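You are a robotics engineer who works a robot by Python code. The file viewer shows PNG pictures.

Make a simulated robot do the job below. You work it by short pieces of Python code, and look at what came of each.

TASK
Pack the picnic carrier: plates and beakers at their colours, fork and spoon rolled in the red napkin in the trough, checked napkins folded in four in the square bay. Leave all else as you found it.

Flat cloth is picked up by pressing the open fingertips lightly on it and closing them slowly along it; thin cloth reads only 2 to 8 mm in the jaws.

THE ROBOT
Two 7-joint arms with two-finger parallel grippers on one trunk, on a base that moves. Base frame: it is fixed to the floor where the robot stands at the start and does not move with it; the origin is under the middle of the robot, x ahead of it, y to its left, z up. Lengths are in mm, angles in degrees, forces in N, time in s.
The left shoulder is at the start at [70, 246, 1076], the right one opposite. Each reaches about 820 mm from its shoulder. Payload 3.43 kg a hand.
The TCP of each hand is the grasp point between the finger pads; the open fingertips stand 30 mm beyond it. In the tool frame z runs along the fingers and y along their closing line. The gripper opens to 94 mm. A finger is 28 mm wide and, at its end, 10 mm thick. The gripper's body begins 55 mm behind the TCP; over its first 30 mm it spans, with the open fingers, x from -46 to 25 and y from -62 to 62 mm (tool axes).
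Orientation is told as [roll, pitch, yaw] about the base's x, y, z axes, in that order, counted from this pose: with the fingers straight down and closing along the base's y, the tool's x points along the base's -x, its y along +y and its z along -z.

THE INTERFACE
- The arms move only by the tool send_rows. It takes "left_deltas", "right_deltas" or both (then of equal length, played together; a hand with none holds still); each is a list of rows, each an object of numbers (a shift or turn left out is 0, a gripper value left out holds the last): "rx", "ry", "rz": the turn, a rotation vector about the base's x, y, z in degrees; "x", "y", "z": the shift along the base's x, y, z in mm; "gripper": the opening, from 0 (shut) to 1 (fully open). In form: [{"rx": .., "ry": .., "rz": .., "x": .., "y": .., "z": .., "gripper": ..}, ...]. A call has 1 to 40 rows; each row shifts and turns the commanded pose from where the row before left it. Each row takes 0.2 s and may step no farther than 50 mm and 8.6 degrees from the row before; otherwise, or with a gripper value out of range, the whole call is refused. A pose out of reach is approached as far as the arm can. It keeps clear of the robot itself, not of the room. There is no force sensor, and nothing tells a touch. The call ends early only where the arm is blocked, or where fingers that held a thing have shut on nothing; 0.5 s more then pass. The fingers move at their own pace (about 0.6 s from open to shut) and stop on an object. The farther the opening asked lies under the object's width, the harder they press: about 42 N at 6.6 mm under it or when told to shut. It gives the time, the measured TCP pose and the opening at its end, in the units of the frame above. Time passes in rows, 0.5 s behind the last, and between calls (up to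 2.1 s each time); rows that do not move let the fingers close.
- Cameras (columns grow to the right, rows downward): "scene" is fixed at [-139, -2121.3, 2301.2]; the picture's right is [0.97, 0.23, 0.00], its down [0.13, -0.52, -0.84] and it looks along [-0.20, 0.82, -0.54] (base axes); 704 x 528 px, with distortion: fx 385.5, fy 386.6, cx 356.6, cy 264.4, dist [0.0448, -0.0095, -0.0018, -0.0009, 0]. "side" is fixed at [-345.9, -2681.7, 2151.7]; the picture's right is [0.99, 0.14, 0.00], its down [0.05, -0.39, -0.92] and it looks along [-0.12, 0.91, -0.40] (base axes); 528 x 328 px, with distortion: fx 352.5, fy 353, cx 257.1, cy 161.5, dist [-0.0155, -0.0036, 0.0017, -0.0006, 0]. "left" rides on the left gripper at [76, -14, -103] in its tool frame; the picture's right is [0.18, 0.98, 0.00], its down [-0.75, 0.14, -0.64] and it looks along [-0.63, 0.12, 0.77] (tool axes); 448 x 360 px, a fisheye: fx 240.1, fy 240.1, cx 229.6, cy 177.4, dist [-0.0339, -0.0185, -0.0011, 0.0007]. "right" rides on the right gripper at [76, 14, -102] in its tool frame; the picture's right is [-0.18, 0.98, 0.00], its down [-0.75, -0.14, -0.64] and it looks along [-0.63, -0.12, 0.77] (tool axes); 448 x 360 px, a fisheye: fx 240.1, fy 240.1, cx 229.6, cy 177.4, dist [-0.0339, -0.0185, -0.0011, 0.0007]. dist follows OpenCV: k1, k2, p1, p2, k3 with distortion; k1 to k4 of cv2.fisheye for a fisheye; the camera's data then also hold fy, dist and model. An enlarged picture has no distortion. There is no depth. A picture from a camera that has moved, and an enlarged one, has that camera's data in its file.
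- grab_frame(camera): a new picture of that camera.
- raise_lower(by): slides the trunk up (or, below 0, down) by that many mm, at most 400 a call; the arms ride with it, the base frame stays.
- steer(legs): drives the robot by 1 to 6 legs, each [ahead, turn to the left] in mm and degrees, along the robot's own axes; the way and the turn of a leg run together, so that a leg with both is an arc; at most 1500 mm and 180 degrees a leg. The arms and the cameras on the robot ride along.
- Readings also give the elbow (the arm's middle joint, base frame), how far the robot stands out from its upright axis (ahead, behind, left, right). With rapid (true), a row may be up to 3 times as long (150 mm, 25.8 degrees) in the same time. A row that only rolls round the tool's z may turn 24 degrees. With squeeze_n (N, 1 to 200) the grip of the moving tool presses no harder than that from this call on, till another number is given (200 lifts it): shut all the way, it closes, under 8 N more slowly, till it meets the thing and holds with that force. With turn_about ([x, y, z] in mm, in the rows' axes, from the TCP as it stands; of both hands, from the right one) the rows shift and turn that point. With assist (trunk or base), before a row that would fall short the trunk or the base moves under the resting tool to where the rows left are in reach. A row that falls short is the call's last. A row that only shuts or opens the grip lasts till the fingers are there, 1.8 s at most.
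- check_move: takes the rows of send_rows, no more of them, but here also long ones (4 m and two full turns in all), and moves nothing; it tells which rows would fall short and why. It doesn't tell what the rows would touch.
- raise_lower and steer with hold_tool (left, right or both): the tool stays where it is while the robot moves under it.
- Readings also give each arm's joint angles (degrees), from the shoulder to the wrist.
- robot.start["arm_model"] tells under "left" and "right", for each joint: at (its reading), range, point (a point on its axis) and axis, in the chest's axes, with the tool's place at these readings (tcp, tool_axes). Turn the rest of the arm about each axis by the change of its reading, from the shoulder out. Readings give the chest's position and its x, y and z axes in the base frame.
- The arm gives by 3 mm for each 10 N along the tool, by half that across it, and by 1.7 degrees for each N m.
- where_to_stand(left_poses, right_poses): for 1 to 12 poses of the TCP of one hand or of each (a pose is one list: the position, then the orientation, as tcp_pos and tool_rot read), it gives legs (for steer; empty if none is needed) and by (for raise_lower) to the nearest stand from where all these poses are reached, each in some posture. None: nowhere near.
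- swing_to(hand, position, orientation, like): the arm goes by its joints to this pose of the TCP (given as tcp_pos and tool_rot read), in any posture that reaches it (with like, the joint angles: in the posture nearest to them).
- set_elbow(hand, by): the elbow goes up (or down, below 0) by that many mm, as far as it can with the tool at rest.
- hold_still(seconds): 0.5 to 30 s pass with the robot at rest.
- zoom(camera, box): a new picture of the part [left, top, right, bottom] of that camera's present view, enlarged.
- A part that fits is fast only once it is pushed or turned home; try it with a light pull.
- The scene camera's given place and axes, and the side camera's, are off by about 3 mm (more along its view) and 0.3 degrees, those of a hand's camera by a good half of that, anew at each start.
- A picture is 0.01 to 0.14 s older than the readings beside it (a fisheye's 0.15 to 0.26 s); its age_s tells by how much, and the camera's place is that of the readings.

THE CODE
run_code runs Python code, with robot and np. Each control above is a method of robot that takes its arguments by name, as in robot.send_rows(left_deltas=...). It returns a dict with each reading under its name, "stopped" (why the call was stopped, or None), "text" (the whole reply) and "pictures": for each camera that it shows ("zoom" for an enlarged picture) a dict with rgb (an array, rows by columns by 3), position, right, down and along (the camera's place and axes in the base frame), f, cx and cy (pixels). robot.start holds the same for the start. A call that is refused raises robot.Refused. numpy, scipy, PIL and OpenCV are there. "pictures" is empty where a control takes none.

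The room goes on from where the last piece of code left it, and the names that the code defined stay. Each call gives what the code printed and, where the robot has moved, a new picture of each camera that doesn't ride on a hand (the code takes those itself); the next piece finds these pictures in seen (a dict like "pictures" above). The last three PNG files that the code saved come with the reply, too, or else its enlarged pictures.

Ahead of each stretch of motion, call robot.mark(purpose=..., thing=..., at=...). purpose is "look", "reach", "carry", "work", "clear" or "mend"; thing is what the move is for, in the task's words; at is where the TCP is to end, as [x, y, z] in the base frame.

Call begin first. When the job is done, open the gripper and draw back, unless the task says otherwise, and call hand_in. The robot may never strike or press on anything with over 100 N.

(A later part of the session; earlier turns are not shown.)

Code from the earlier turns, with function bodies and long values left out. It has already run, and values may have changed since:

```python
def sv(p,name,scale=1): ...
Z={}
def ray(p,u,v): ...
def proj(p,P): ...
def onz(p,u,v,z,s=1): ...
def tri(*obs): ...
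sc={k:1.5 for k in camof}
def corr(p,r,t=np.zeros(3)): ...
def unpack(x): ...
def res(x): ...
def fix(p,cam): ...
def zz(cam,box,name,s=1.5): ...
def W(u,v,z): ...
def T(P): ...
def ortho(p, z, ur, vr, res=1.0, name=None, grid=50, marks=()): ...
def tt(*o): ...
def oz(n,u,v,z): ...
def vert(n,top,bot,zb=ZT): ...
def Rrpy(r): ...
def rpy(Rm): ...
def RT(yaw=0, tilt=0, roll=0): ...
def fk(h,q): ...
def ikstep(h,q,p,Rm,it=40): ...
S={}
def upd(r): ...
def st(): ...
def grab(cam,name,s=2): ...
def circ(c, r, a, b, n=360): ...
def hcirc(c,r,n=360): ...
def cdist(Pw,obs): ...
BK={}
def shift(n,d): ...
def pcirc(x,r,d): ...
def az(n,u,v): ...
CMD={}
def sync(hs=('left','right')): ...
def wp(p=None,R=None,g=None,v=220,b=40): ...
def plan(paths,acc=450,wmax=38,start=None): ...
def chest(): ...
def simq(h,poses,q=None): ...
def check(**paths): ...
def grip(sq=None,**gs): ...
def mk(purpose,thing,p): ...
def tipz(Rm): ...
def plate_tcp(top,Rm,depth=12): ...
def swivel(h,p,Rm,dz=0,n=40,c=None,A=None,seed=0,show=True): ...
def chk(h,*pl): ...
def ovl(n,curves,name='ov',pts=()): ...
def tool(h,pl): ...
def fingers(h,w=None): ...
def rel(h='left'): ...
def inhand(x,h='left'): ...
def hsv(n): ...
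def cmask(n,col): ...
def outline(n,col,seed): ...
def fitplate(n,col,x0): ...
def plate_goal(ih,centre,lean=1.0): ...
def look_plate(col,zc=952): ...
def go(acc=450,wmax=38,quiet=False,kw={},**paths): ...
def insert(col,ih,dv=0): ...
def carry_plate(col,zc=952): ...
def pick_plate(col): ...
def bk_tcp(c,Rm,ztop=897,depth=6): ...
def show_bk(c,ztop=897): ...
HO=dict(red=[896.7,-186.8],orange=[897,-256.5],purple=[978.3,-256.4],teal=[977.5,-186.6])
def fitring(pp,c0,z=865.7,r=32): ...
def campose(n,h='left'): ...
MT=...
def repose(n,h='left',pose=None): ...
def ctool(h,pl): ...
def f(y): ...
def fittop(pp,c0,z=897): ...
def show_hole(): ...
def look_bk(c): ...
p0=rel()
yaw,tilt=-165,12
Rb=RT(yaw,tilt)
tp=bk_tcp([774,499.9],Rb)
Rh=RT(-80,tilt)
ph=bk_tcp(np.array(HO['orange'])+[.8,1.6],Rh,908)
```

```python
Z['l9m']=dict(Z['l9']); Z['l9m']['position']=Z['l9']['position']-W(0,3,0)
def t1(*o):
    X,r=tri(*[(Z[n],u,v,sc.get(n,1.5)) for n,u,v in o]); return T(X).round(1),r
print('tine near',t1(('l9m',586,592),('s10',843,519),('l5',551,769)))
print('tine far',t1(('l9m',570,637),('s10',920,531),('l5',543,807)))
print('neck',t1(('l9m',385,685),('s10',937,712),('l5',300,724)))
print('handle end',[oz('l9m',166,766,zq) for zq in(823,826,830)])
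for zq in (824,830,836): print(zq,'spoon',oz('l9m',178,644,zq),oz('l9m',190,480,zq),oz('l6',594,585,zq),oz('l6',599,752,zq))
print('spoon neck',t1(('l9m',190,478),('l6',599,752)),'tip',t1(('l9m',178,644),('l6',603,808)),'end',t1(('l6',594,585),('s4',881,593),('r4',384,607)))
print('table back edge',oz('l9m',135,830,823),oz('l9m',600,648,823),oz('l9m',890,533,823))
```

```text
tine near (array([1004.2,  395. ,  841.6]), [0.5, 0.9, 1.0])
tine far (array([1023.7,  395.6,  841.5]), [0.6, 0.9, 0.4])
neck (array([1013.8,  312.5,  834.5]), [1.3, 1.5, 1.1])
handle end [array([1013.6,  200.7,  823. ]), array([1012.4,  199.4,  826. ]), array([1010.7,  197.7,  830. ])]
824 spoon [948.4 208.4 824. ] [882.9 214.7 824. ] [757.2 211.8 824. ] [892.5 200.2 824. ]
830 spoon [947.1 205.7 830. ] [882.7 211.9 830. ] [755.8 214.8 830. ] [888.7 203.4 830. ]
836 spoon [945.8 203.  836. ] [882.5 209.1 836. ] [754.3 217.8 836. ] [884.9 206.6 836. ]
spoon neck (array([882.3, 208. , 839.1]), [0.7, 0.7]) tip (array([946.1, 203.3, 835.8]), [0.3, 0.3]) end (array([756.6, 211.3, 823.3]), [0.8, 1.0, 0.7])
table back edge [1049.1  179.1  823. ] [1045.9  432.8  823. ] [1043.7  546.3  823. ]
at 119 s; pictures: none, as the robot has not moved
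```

```python
def intool(h,u,v,xplane=None,zplane=None,n='La',s=2):
    q=dict(Z[n]); m=MT[h]; a=m['along']/np.linalg.norm(m['along']); r=m['right']-a*(a@m['right']); r/=np.linalg.norm(r)
    q.update(position=m['p'],along=a,right=r,down=np.cross(a,r)); o,d=ray(q,(u+.5)/s-.5,(v+.5)/s-.5)
    return o+d*((xplane-o[0])/d[0] if xplane is not None else (zplane-o[2])/d[2])
print('rail',intool('left',178,388,xplane=25),intool('left',750,455,xplane=25),intool('left',127,490,xplane=25),intool('left',783,545,xplane=25),intool('left',88,680,xplane=22),intool('left',808,690,xplane=22))
Rf=RT(-90,0,24); tips=np.array([1013.5,296,830.5]); tp=tips-30*tipz(Rf); p0=rel()
mk('reach','fork',tp)
go(left=[wp(p0+[0,0,50],v=110,b=10),wp(p0+[-5,15,105],b=30),wp((900,100,1015),RT(-88,4,12),20,b=70),wp(tp-95*tipz(Rf),Rf,b=30),wp(tp-50*tipz(Rf),v=120)])
zz('left',[130,20,330,220],'lb',2); repose('lb'); zz('scene',[600,255,650,310],'sx'); grab('left','La')
```

```text
rail [ 25.   -47.62 -58.86] [ 25.    48.56 -58.44] [ 25.   -47.87 -77.88] [ 25.    47.92 -78.02] [  22.    -47.35 -104.99] [  22.     48.79 -105.17]
left at [980.1 295.8 903.4] err [-0.9 -0.2 -0.2] w 19.8 elb [ 635.  460. 1195.] q [68, 114, 92, 117, -92, -60, -28] cz 1159.7
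at 124 s; pictures: scene, side, lb.png, sx.png, La.png
```

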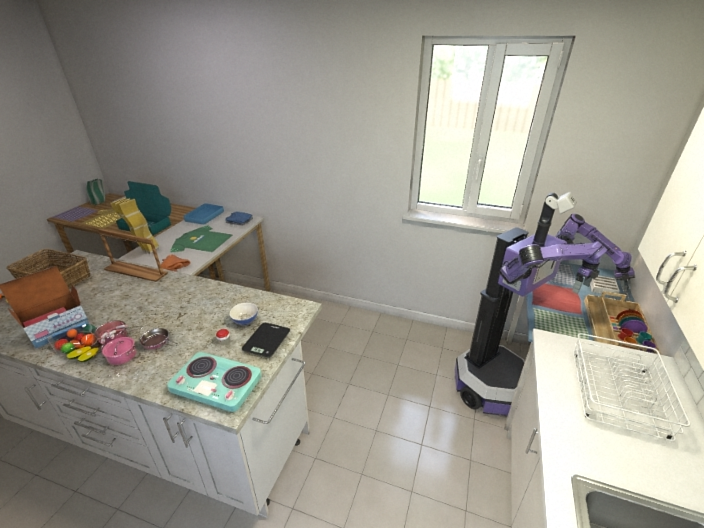

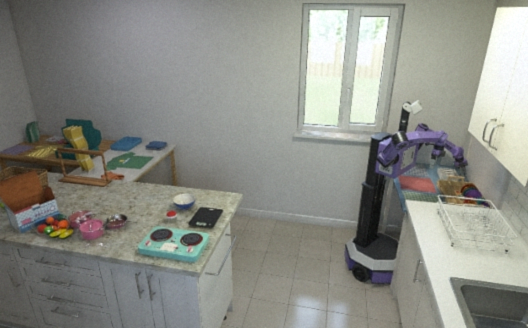

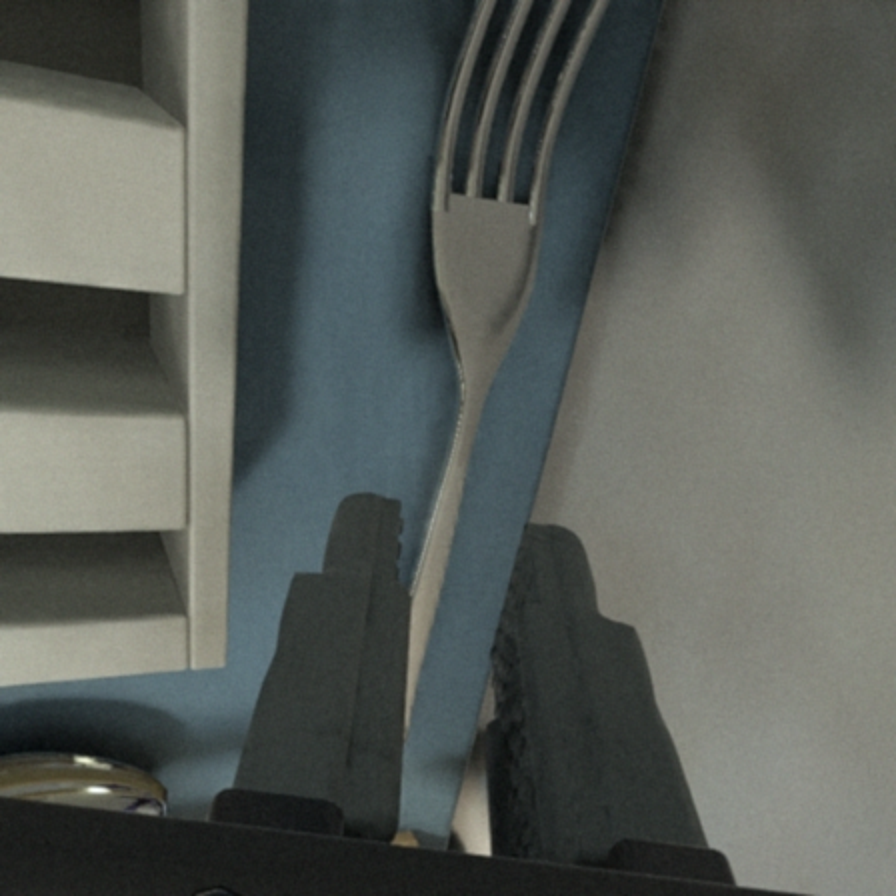

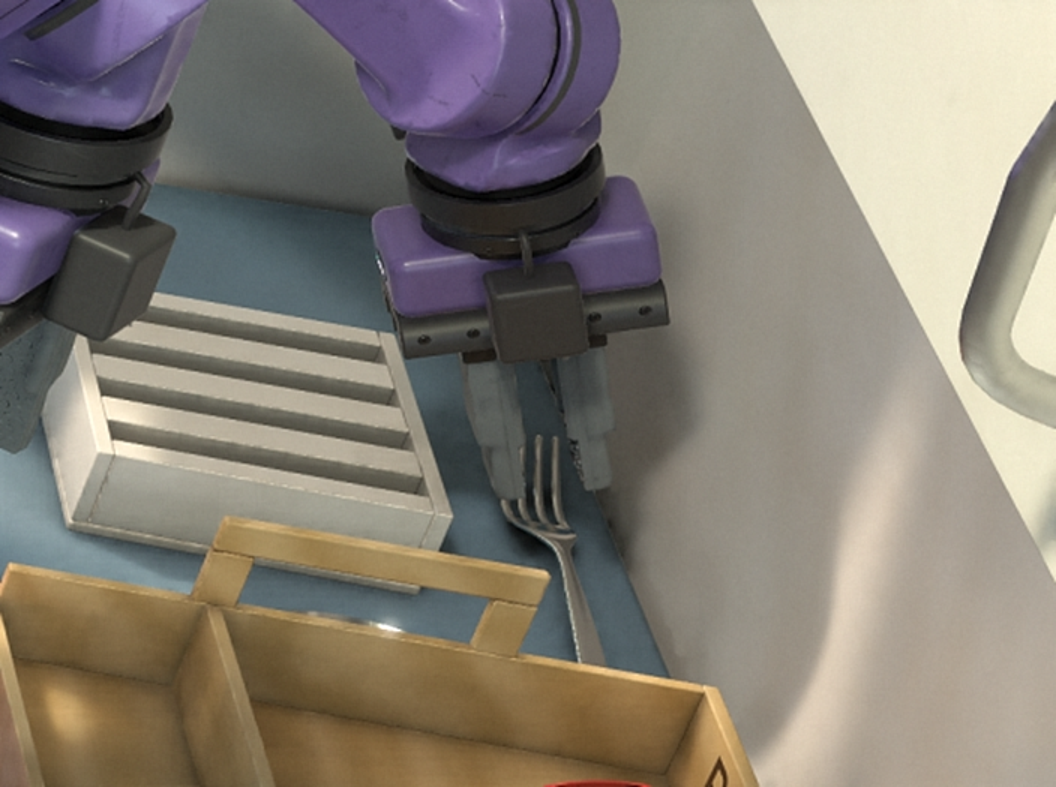

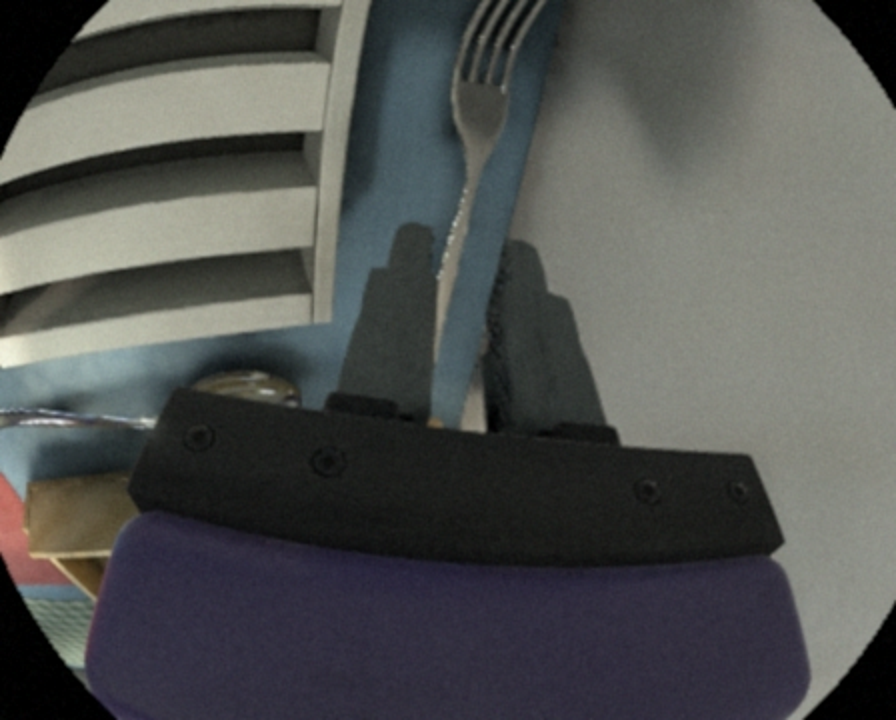

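```python
def onu(n,u_,v_,U):
    s=sc.get(n,1.5); o,d=ray(Z[n],(u_+.5)/s-.5,(v_+.5)/s-.5); o=T(o);d=T(d); return (o+d*(U-o[0])/d[0]).round(1)
print('root',oz('lb',490,200,826),oz('lb',450,193,826),oz('lb',530,206,826),'table edge',oz('lb',665,10,823),oz('lb',535,505,823),oz('lb',450,845,823))
for U in(1012,1013.5,1015):
    print(U,[onu('lb',*q,U) for q in[(490,200),(487,300),(477,395),(456,480),(432,590),(415,700)]])
print(t1(('lb',477,390),('sx',562,548),('l9m',390,684)), t1(('lb',490,200),('l9m',441,655)))
print('rack',oz('lb',226,668,865))
```

```text
root [1013.6  349.9  826. ] [1004.8  350.   826. ] [1022.7  349.9  826. ] table edge [1044.2  383.6  823. ] [1045.4  283.2  823. ] [1049.   144.9  823. ]
1012 [array([1012. ,  350.3,  829. ]), array([1012. ,  334.4,  835.6]), array([1012. ,  317.1,  839.4]), array([1012. ,  297.5,  837.8]), array([1012. ,  268. ,  836.9]), array([1012. ,  234.7,  839.8])]
1013.5 [array([1013.5,  349.9,  826.2]), array([1013.5,  333.8,  832.9]), array([1013.5,  316.1,  836.7]), array([1013.5,  296.2,  835.1]), array([1013.5,  266.2,  834.3]), array([1013.5,  232.4,  837.1])]
1015 [array([1015. ,  349.5,  823.3]), array([1015. ,  333.1,  830.1]), array([1015. ,  315.2,  834.1]), array([1015. ,  294.9,  832.4]), array([1015. ,  264.4,  831.6]), array([1015. ,  230. ,  834.5])]
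(array([1013.9,  316.6,  833.7]), [1.0, 1.4, 0.6]) (array([1014.4,  349.5,  823.2]), [0.6, 0.6])
rack [955.  272.1 865. ]
at 124 s; pictures: none, as the robot has not moved
```

```python
Rf=RT(-90,0,16); tips=np.array([1014.7,295,829.0]); tp=tips-30*tipz(Rf)
mk('reach','fork',tp)
go(left=[wp(tp-22*tipz(Rf),Rf,16,v=90,b=8),wp(tp,v=50)])
grip(sq=20,left=0)
zz('left',[130,20,330,220],'lb',2); zz('scene',[605,260,655,310],'sx')
```

```text
left at [1005.9  294.4  858. ] err [-0.6 -0.6  0.2] w 17.0 elb [ 683.  442. 1174.] q [66, 103, 90, 103, -84, -63, -34] cz 1159.7
left width 0.0 at [1006.1  294.4  859.6] None
at 126 s; pictures: scene, side, lb.png, sx.png
```

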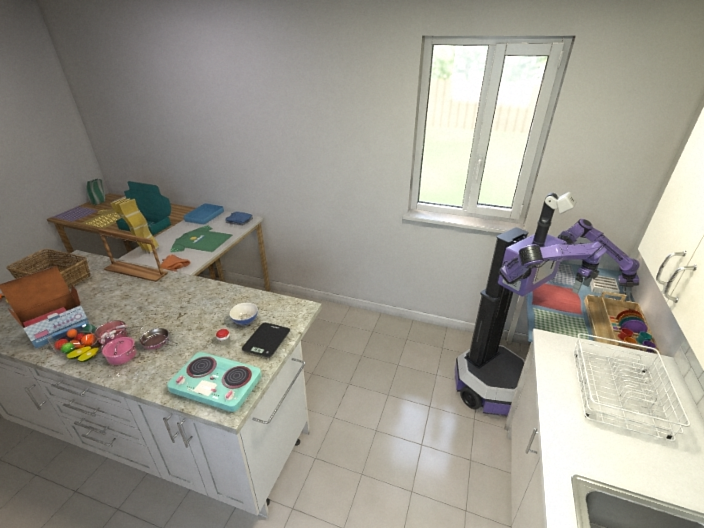

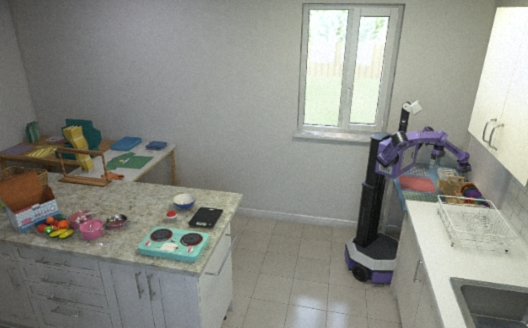

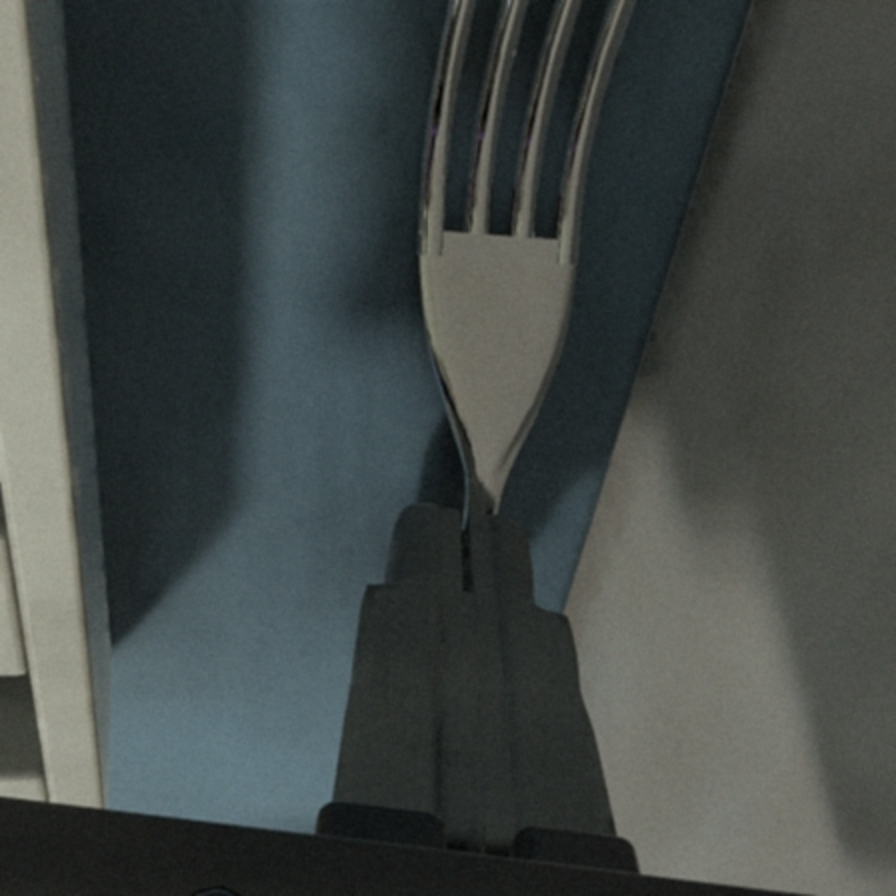

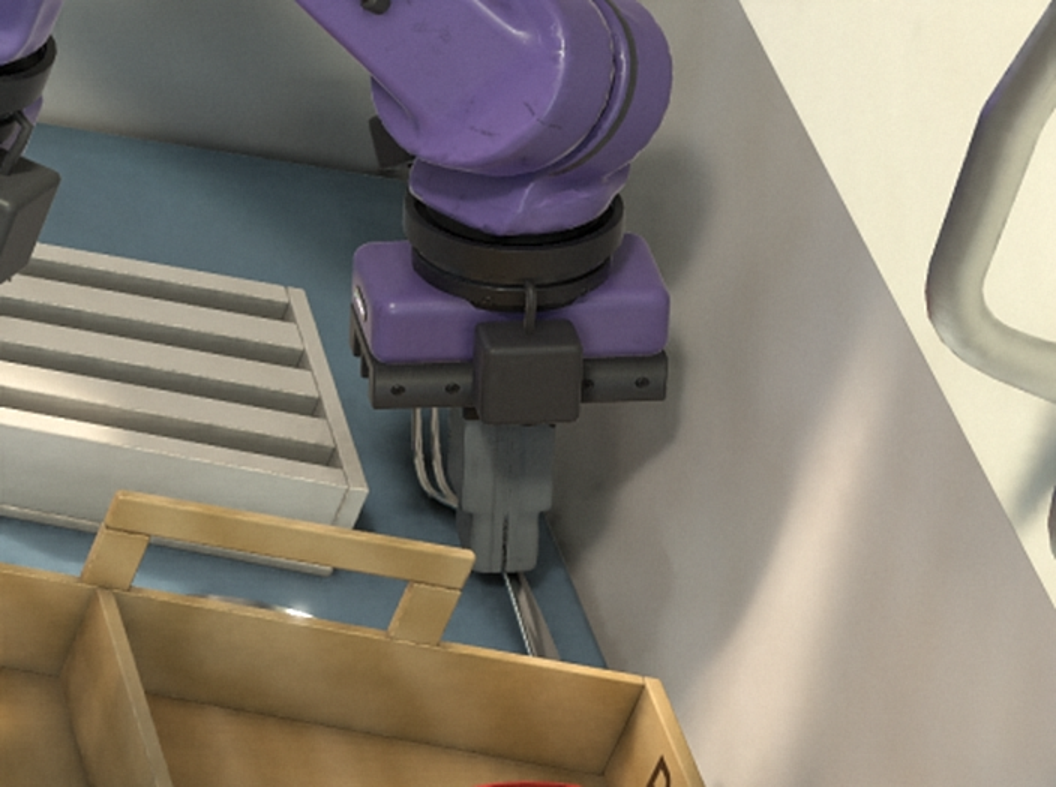

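```python
repose('lb',pose=(np.array(S['left_tcp_pos']),CMD['left'][1]))
print(oz('lb',499,236,824.5),oz('lb',483,490,832.5))
Rf=RT(-90,0,14); tips=np.array([1015.6,296,825.0]); tp=tips-30*tipz(Rf)
mk('mend','fork',tp)
go(left=[wp(rel()+[0,0,3],g=16,v=20,b=0),wp(tp+[0,0,5],Rf,v=15,b=1),wp(tp,v=20)])
zz('left',[130,20,330,220],'lc',2)
```

```text
[1013.3  349.6  824.5] [1016.4  313.3  832.5]
left at [1008.   294.9  858. ] err [-0.3 -1.1  3.9] w 16.3 elb [ 688.  439. 1171.] q [67, 102, 90, 101, -81, -65, -35] cz 1159.8
at 127 s; pictures: scene, side, lc.png
```

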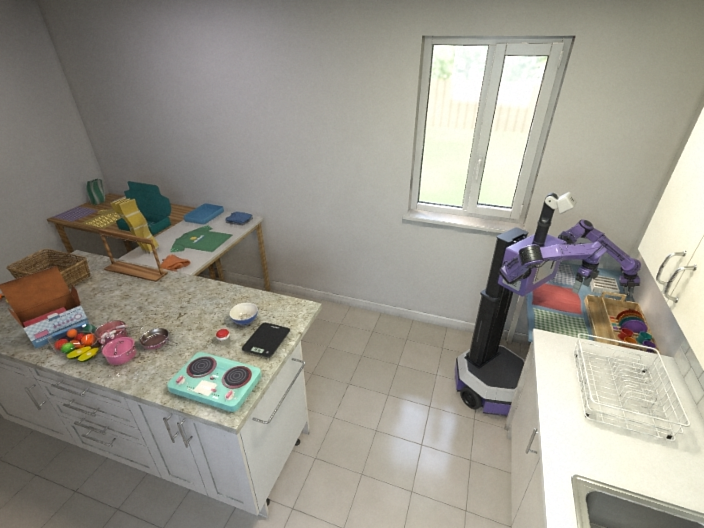

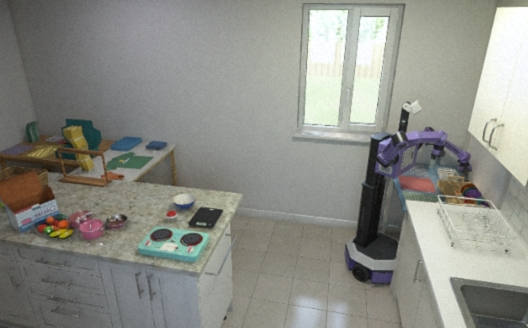

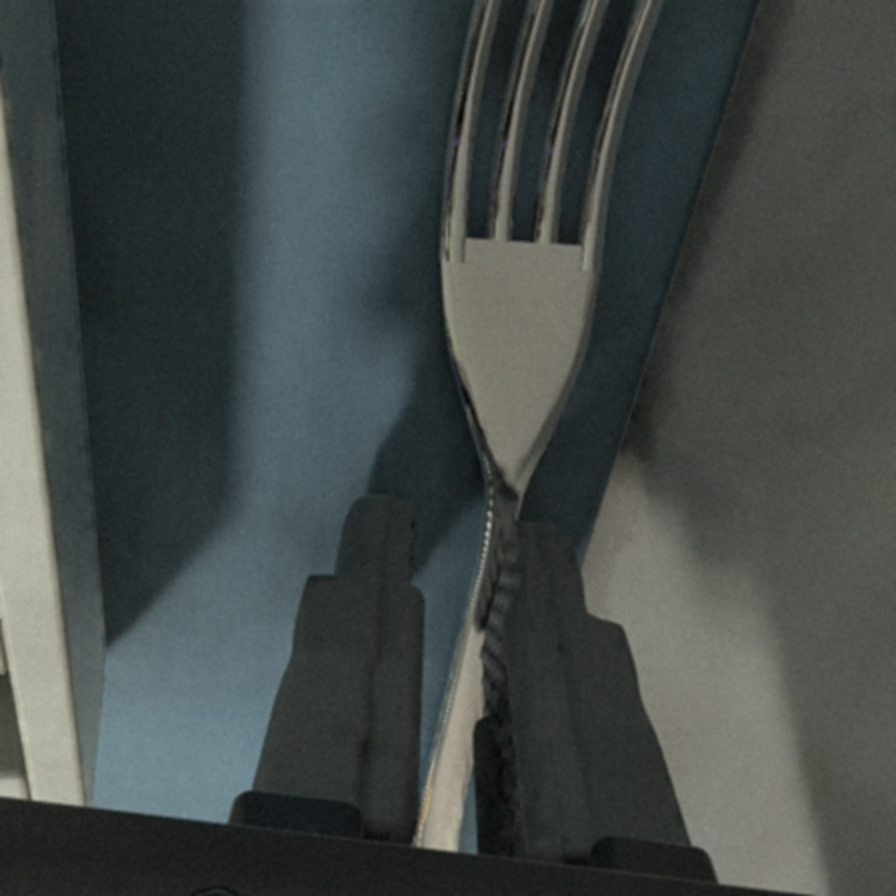

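```python
zz('scene',[620,284,638,302],'sx'); zz('left',[205,100,275,170],'lc',2); zz('right',[380,130,448,230],'rb',2)
print(S['left_tcp_pos'],S['left_tool_rot'],rpy(CMD['left'][1]))
```

```text
[1032.5, 192.4, 858.0] [14.1, -0.1, -96.0] [ 14.     0.   -95.75]
at 127 s; pictures: sx.png, lc.png, rb.png
```

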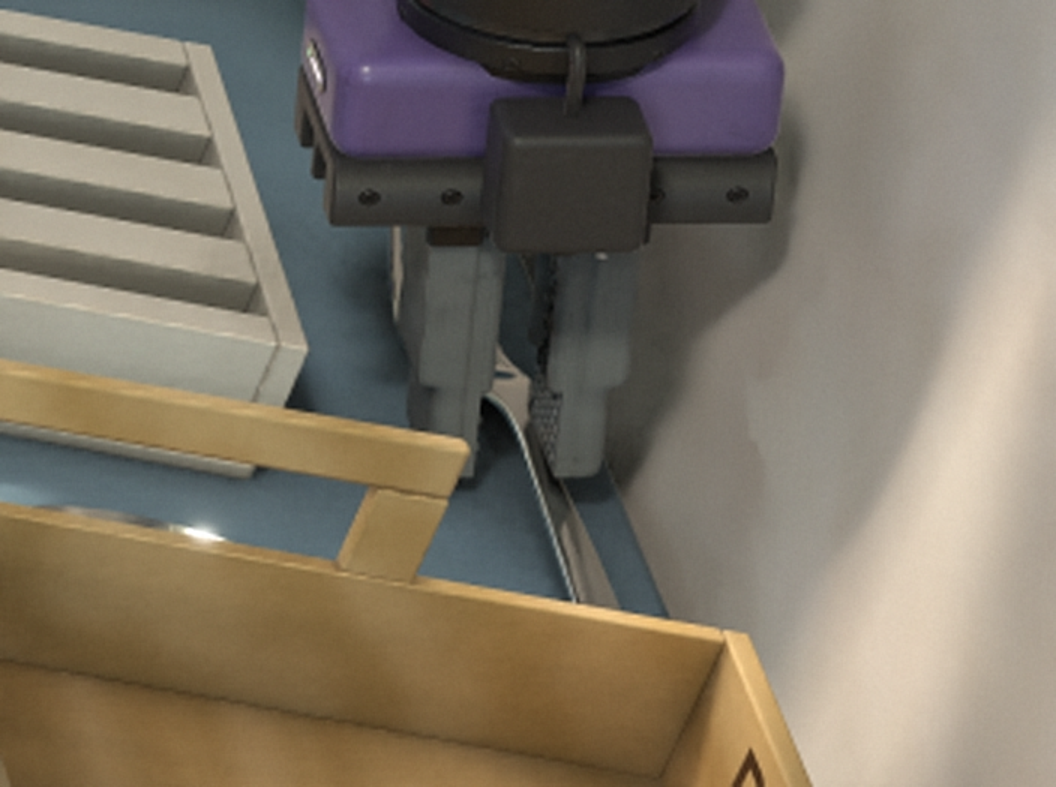

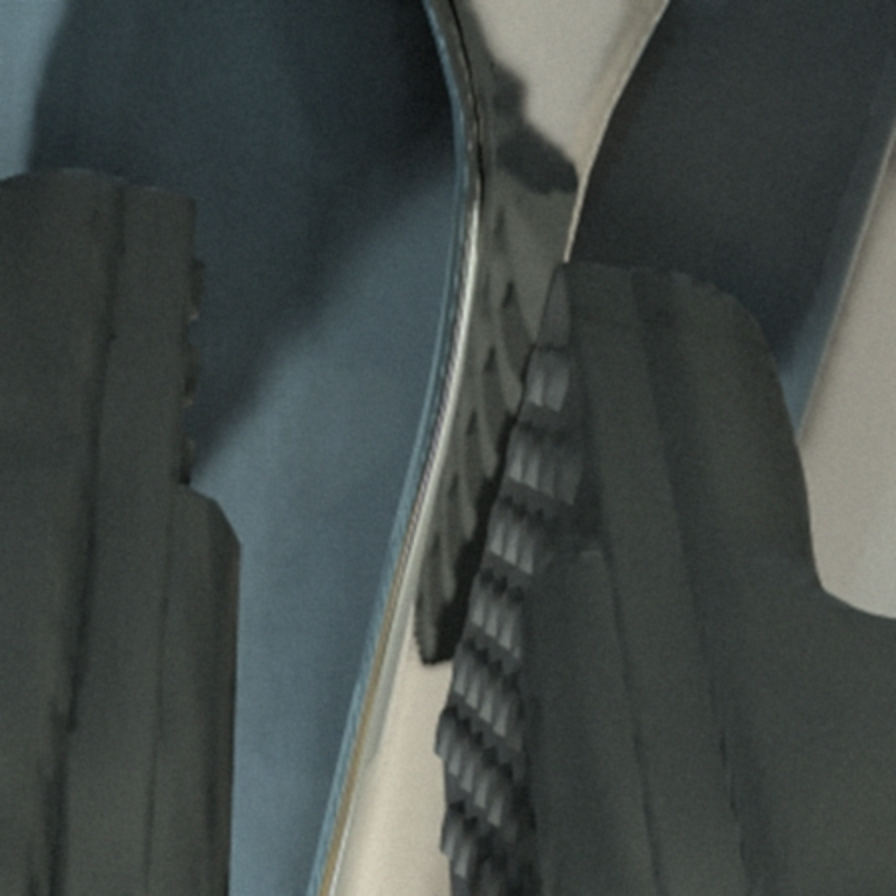

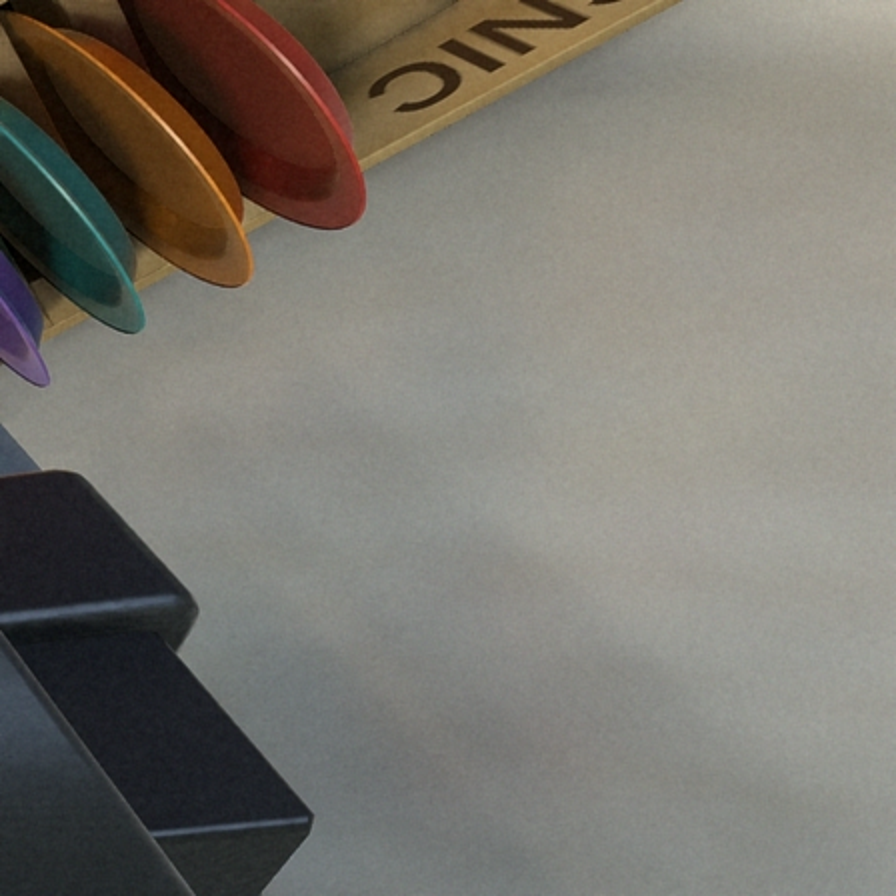

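```python
p0=rel()
mk('mend','fork',p0+[-27,0,2])
go(left=[wp(p0+[-6,0,1.5],v=30,b=2),wp(p0+[-27,0,1.8],v=40)])
zz('left',[130,20,330,220],'lb',2); repose('lb',pose=(np.array(S['left_tcp_pos']),CMD['left'][1])); zz('scene',[612,275,642,305],'sx')
```

```text
left at [981.6 294.8 858.1] err [ 0.3 -1.2  2.2] w 16.3 elb [ 669.  448. 1180.] q [66, 106, 89, 108, -84, -64, -32] cz 1159.7
at 129 s; pictures: scene, side, lb.png, sx.png
```

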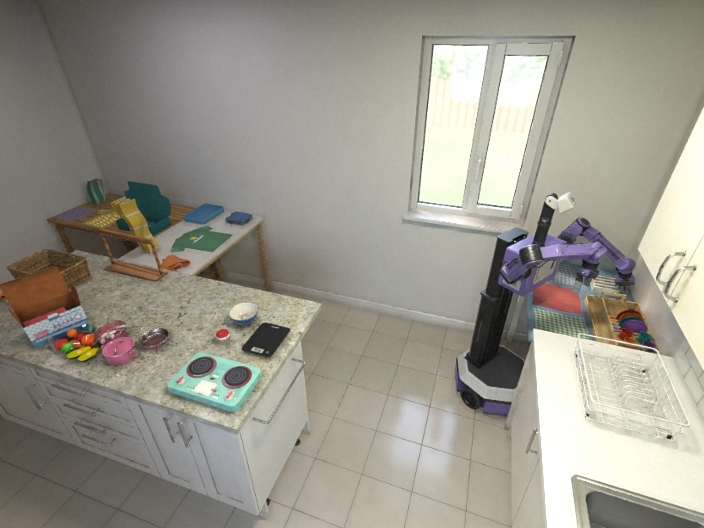

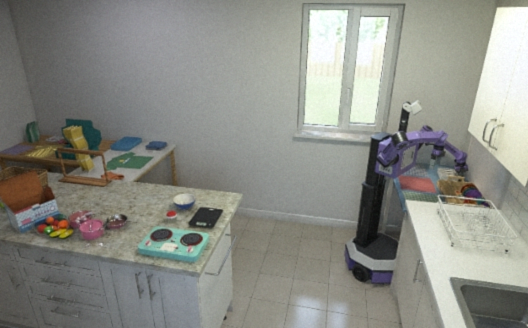

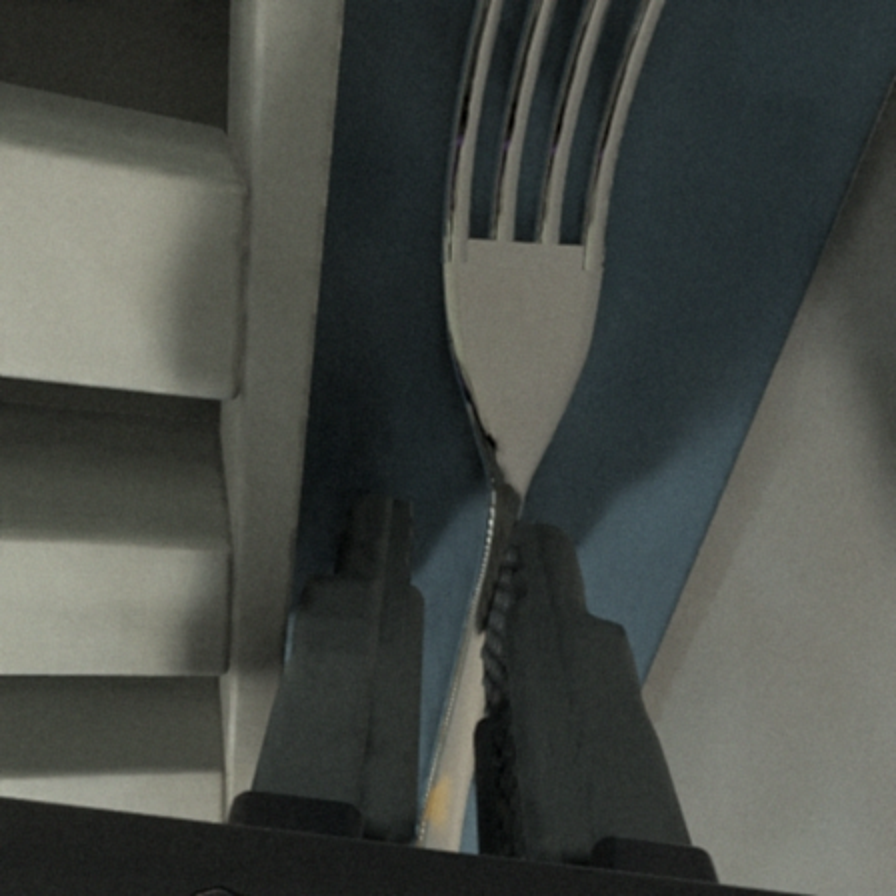

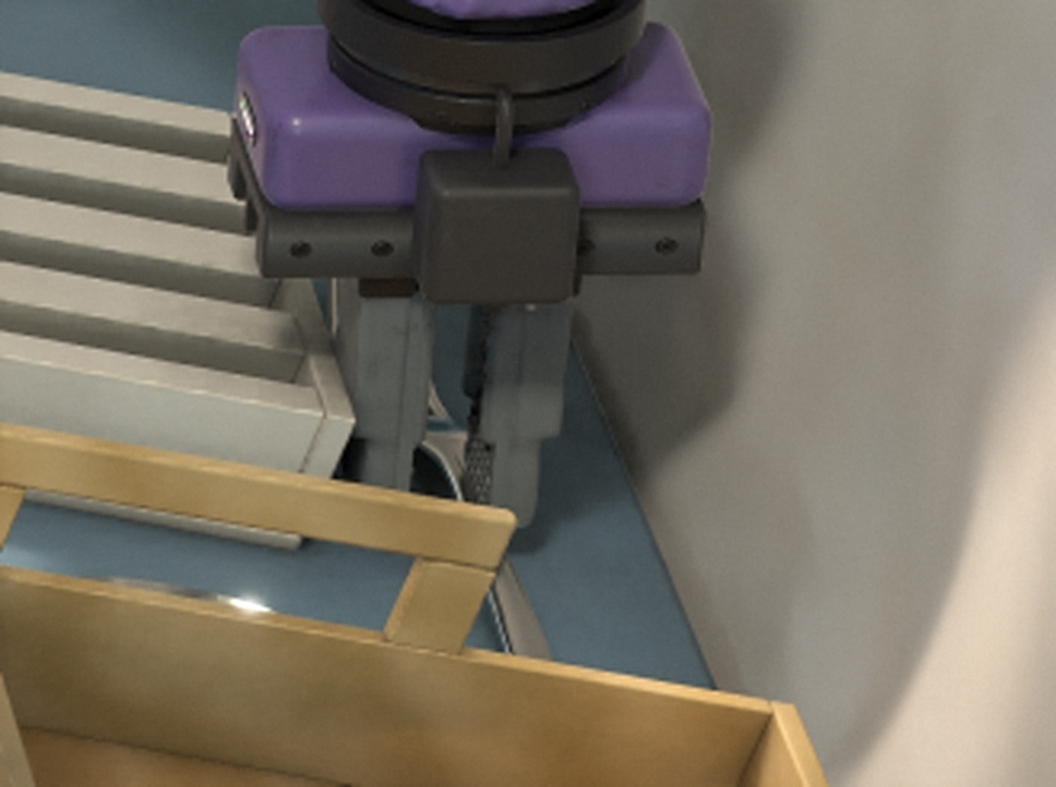

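```python
zz('scene',[605,235,660,300],'sx')
def onv(n,u_,v_,V):
    s=sc.get(n,1.5); o,d=ray(Z[n],(u_+.5)/s-.5,(v_+.5)/s-.5); o=T(o);d=T(d); return (o+d*(V-o[1])/d[1]).round(1)
wr=ctool('left',[0,0,-190])[0]; print(T(wr),(proj(Z['sx'],wr)+.5)*1.5, S['stands out'])
ovl('sx',[np.array([W(1047,295,z_) for z_ in range(823,1150,5)])],'sx',pts=[wr])
```

```text
[ 935.38  296.   1040.27] [[453.98 360.97]] [410.0, 270.0, 640.0, 450.0]
at 129 s; pictures: sx.png
```

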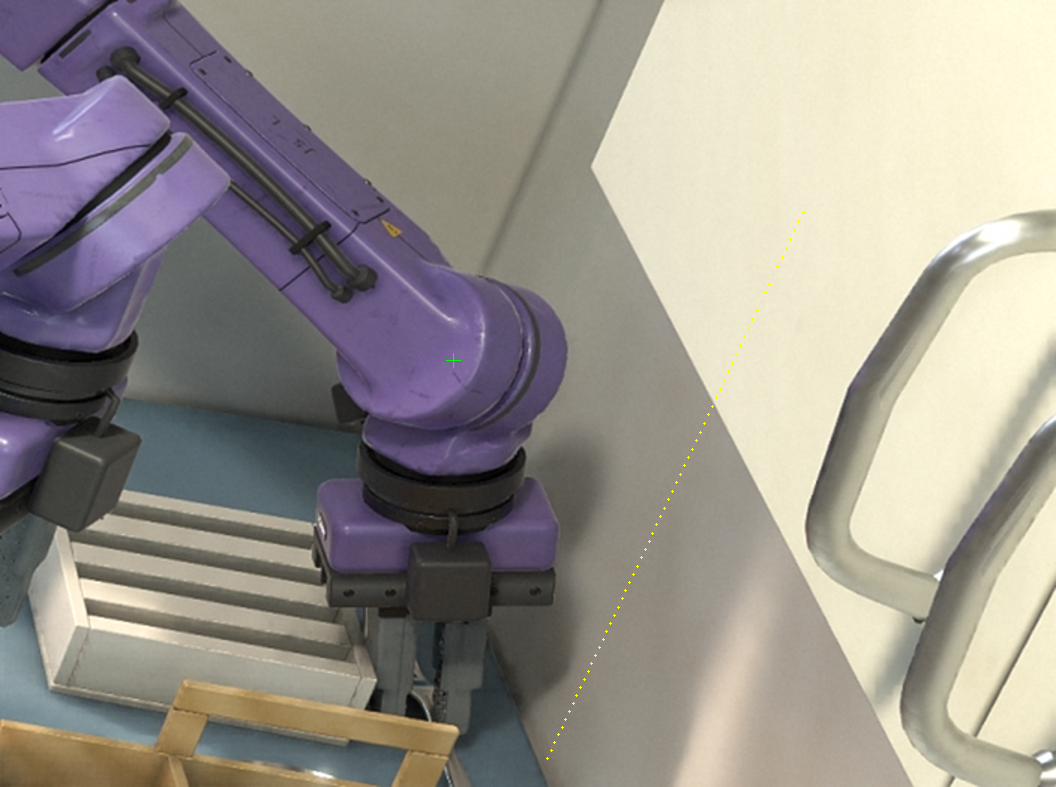

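```python
Rf=RT(-90,0,5); tips=np.array([995.6,296,824.0]); tp=tips-30*tipz(Rf)
mk('reach','fork',tp)
go(left=[wp(rel()+[0,0,7],v=40,b=2),wp(tp+[0,0,11],Rf,20,v=40,b=3),wp(tp,v=30)])
zz('left',[130,20,330,220],'lc',2)
grip(sq=20,left=0)
zz('left',[130,20,330,220],'lb',2)
```

```text
left at [992.7 295.5 853.5] err [-0.3 -0.5 -0.4] w 18.9 elb [ 698.  434. 1167.] q [67, 99, 91, 98, -71, -76, -36] cz 1159.7
left width 6.7 at [993.  295.7 854.2] None
at 132 s; pictures: scene, side, lc.png, lb.png
```

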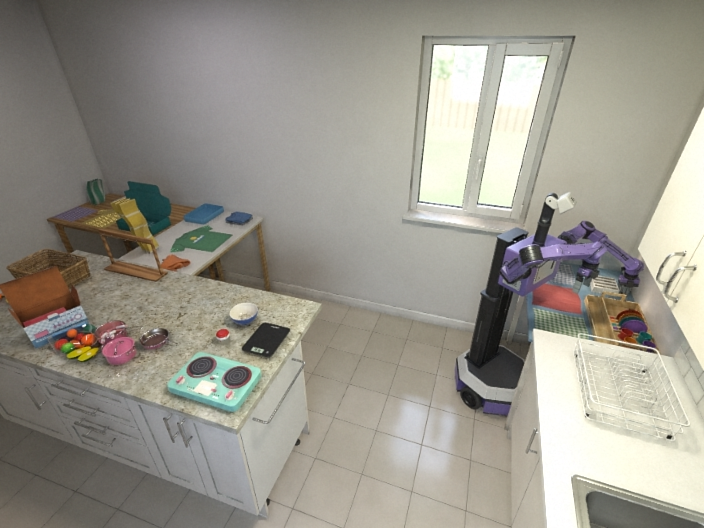

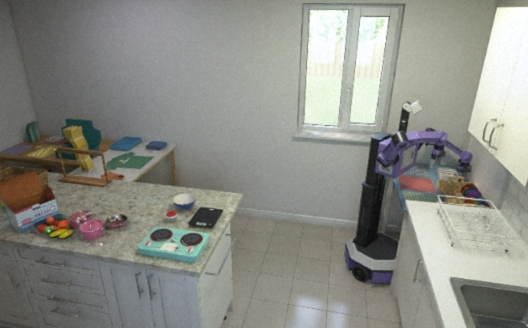

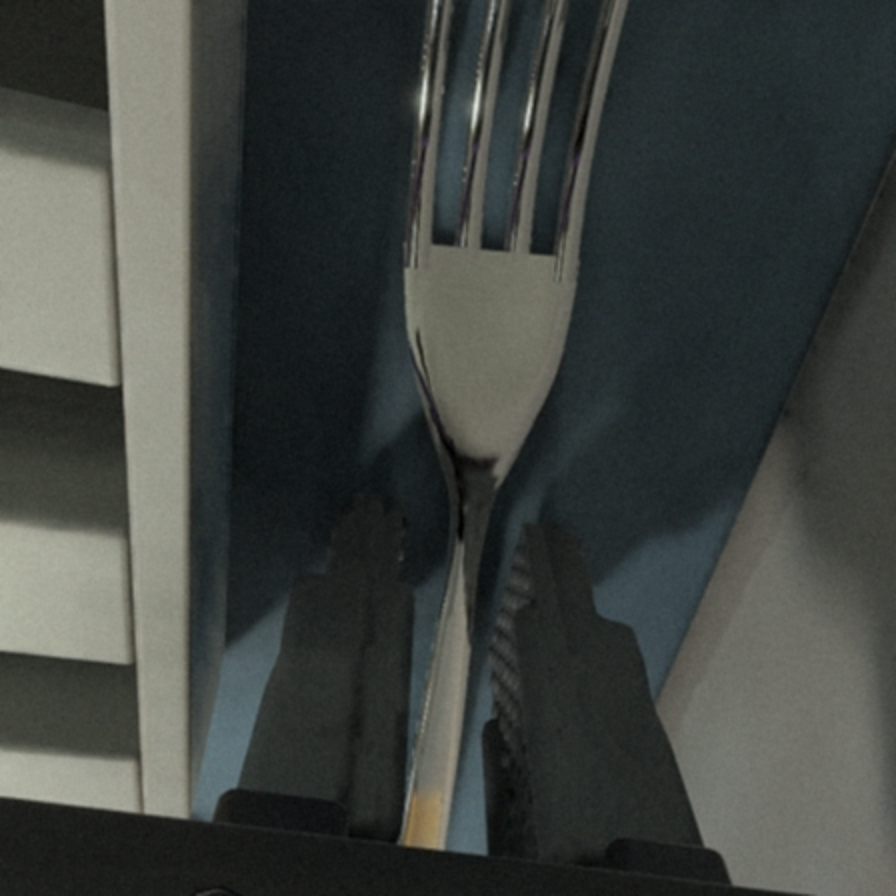

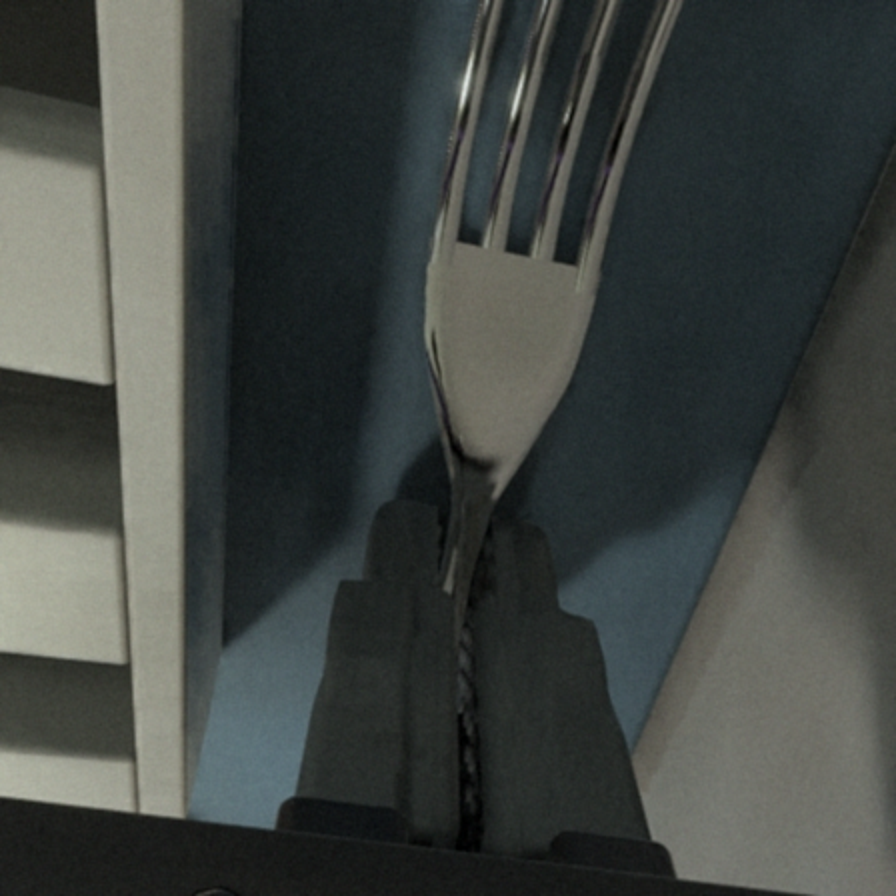

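```python
def rob(x,y,z):
    c,A=chest(); p=c+A@np.array([x,y,0]); p[2]=z; return T(p)
p0=rel(); pc=rob(425,135,1000); print(pc)
mk('carry','fork',(530,160,858))
go(left=[wp(p0+[-6,0,60],v=100,b=20),wp((940,270,975),RT(-92,0,3),b=50),wp((850,120,1000),RT(-105,0,0),b=70),wp(pc,RT(-126,0,0))])
zz('scene',[470,190,560,260],'sx'); zz('left',[110,0,350,230],'lb',2)
print('dish rack',tt(('s7',660,505),('s8',760,331)))
```

```text
[ 783.96 -105.25 1000.  ]
left at [ 783.1 -105.5  999.7] err [-0.9 -0.2 -0.3] w 6.4 elb [ 835.  217. 1111.] q [76, 45, 111, 118, -46, -131, 26] cz 1156.5
dish rack (array([ 603., -459., 1032.]), [0.2, 0.2])
at 136 s; pictures: scene, side, sx.png, lb.png
```

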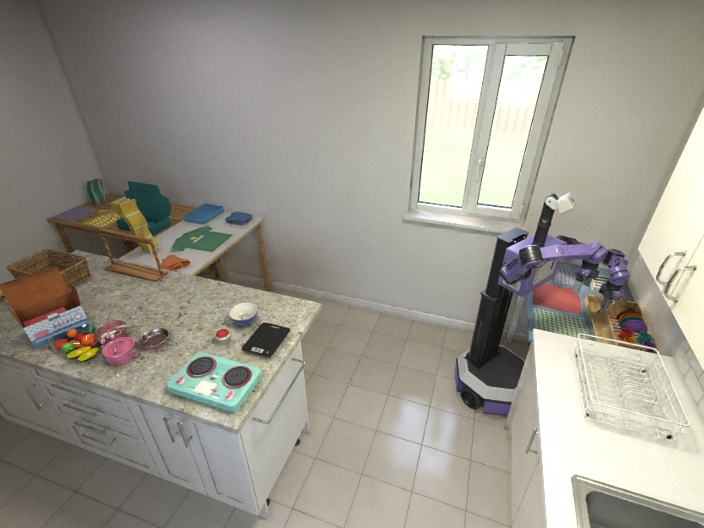

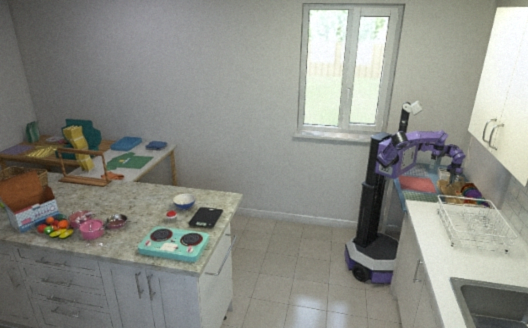

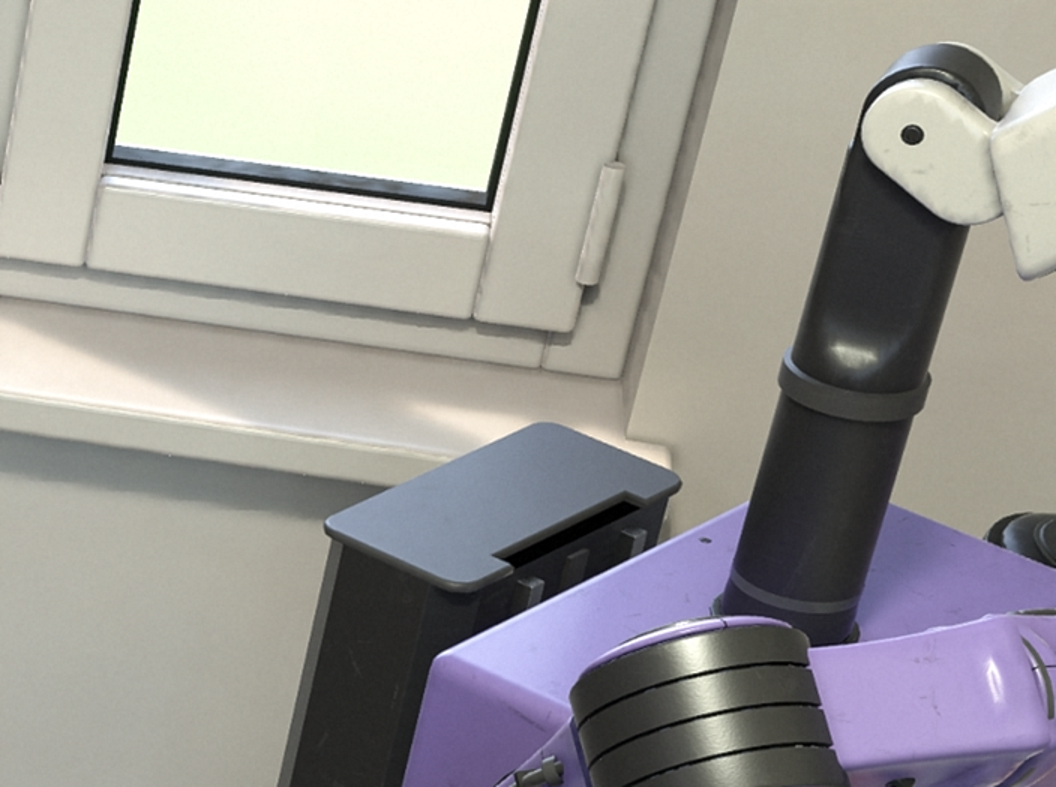

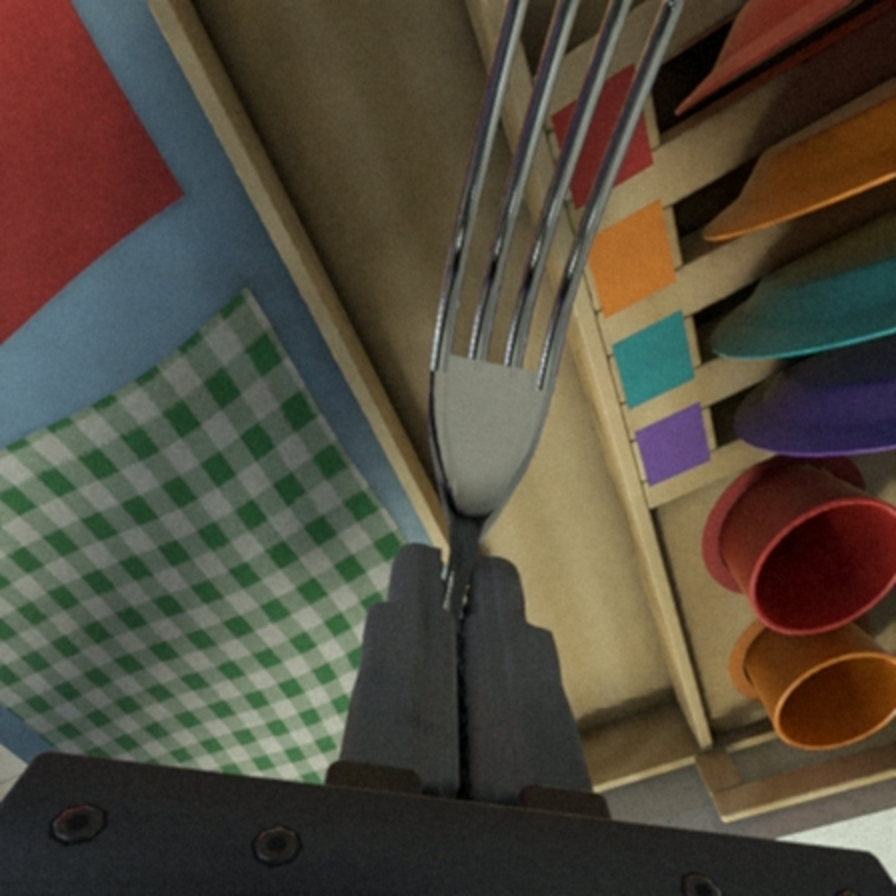

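```python
print('sill end',onv('sx',670,447,617), 'front',oz('sx',200,420,onv('sx',670,447,617)[2]))
mk('carry','fork',(530,160,858))
upd(robot.steer(legs=[[0,37],[-185,0]])); st(); sync()
zz('left',[60,0,400,230],'lb',2); grab('right','R2'); zz('scene',[520,255,670,360],'sx')
```

```text
sill end [ 396.6  617.  1032.3] front [ 112.5  557.5 1032.3]
left T [ 582.1  165.  1000.8] rot [0.1, -0.2, -95.0] w 6.4 elb [ 432.  455. 1112.] q [76, 45, 111, 118, -46, -131, 26]
right T [ 520.3  -46.1 1173.1] rot [-0.1, -0.1, -2.5] w 94.1 elb [ 397. -357. 1377.] q [150, 32, 66, 114, -9, -101, 99]
base [167.   7.] 3.1 chest z 1156.6 t 139.5 stopped None
at 139 s; pictures: scene, side, lb.png, R2.png, sx.png
```

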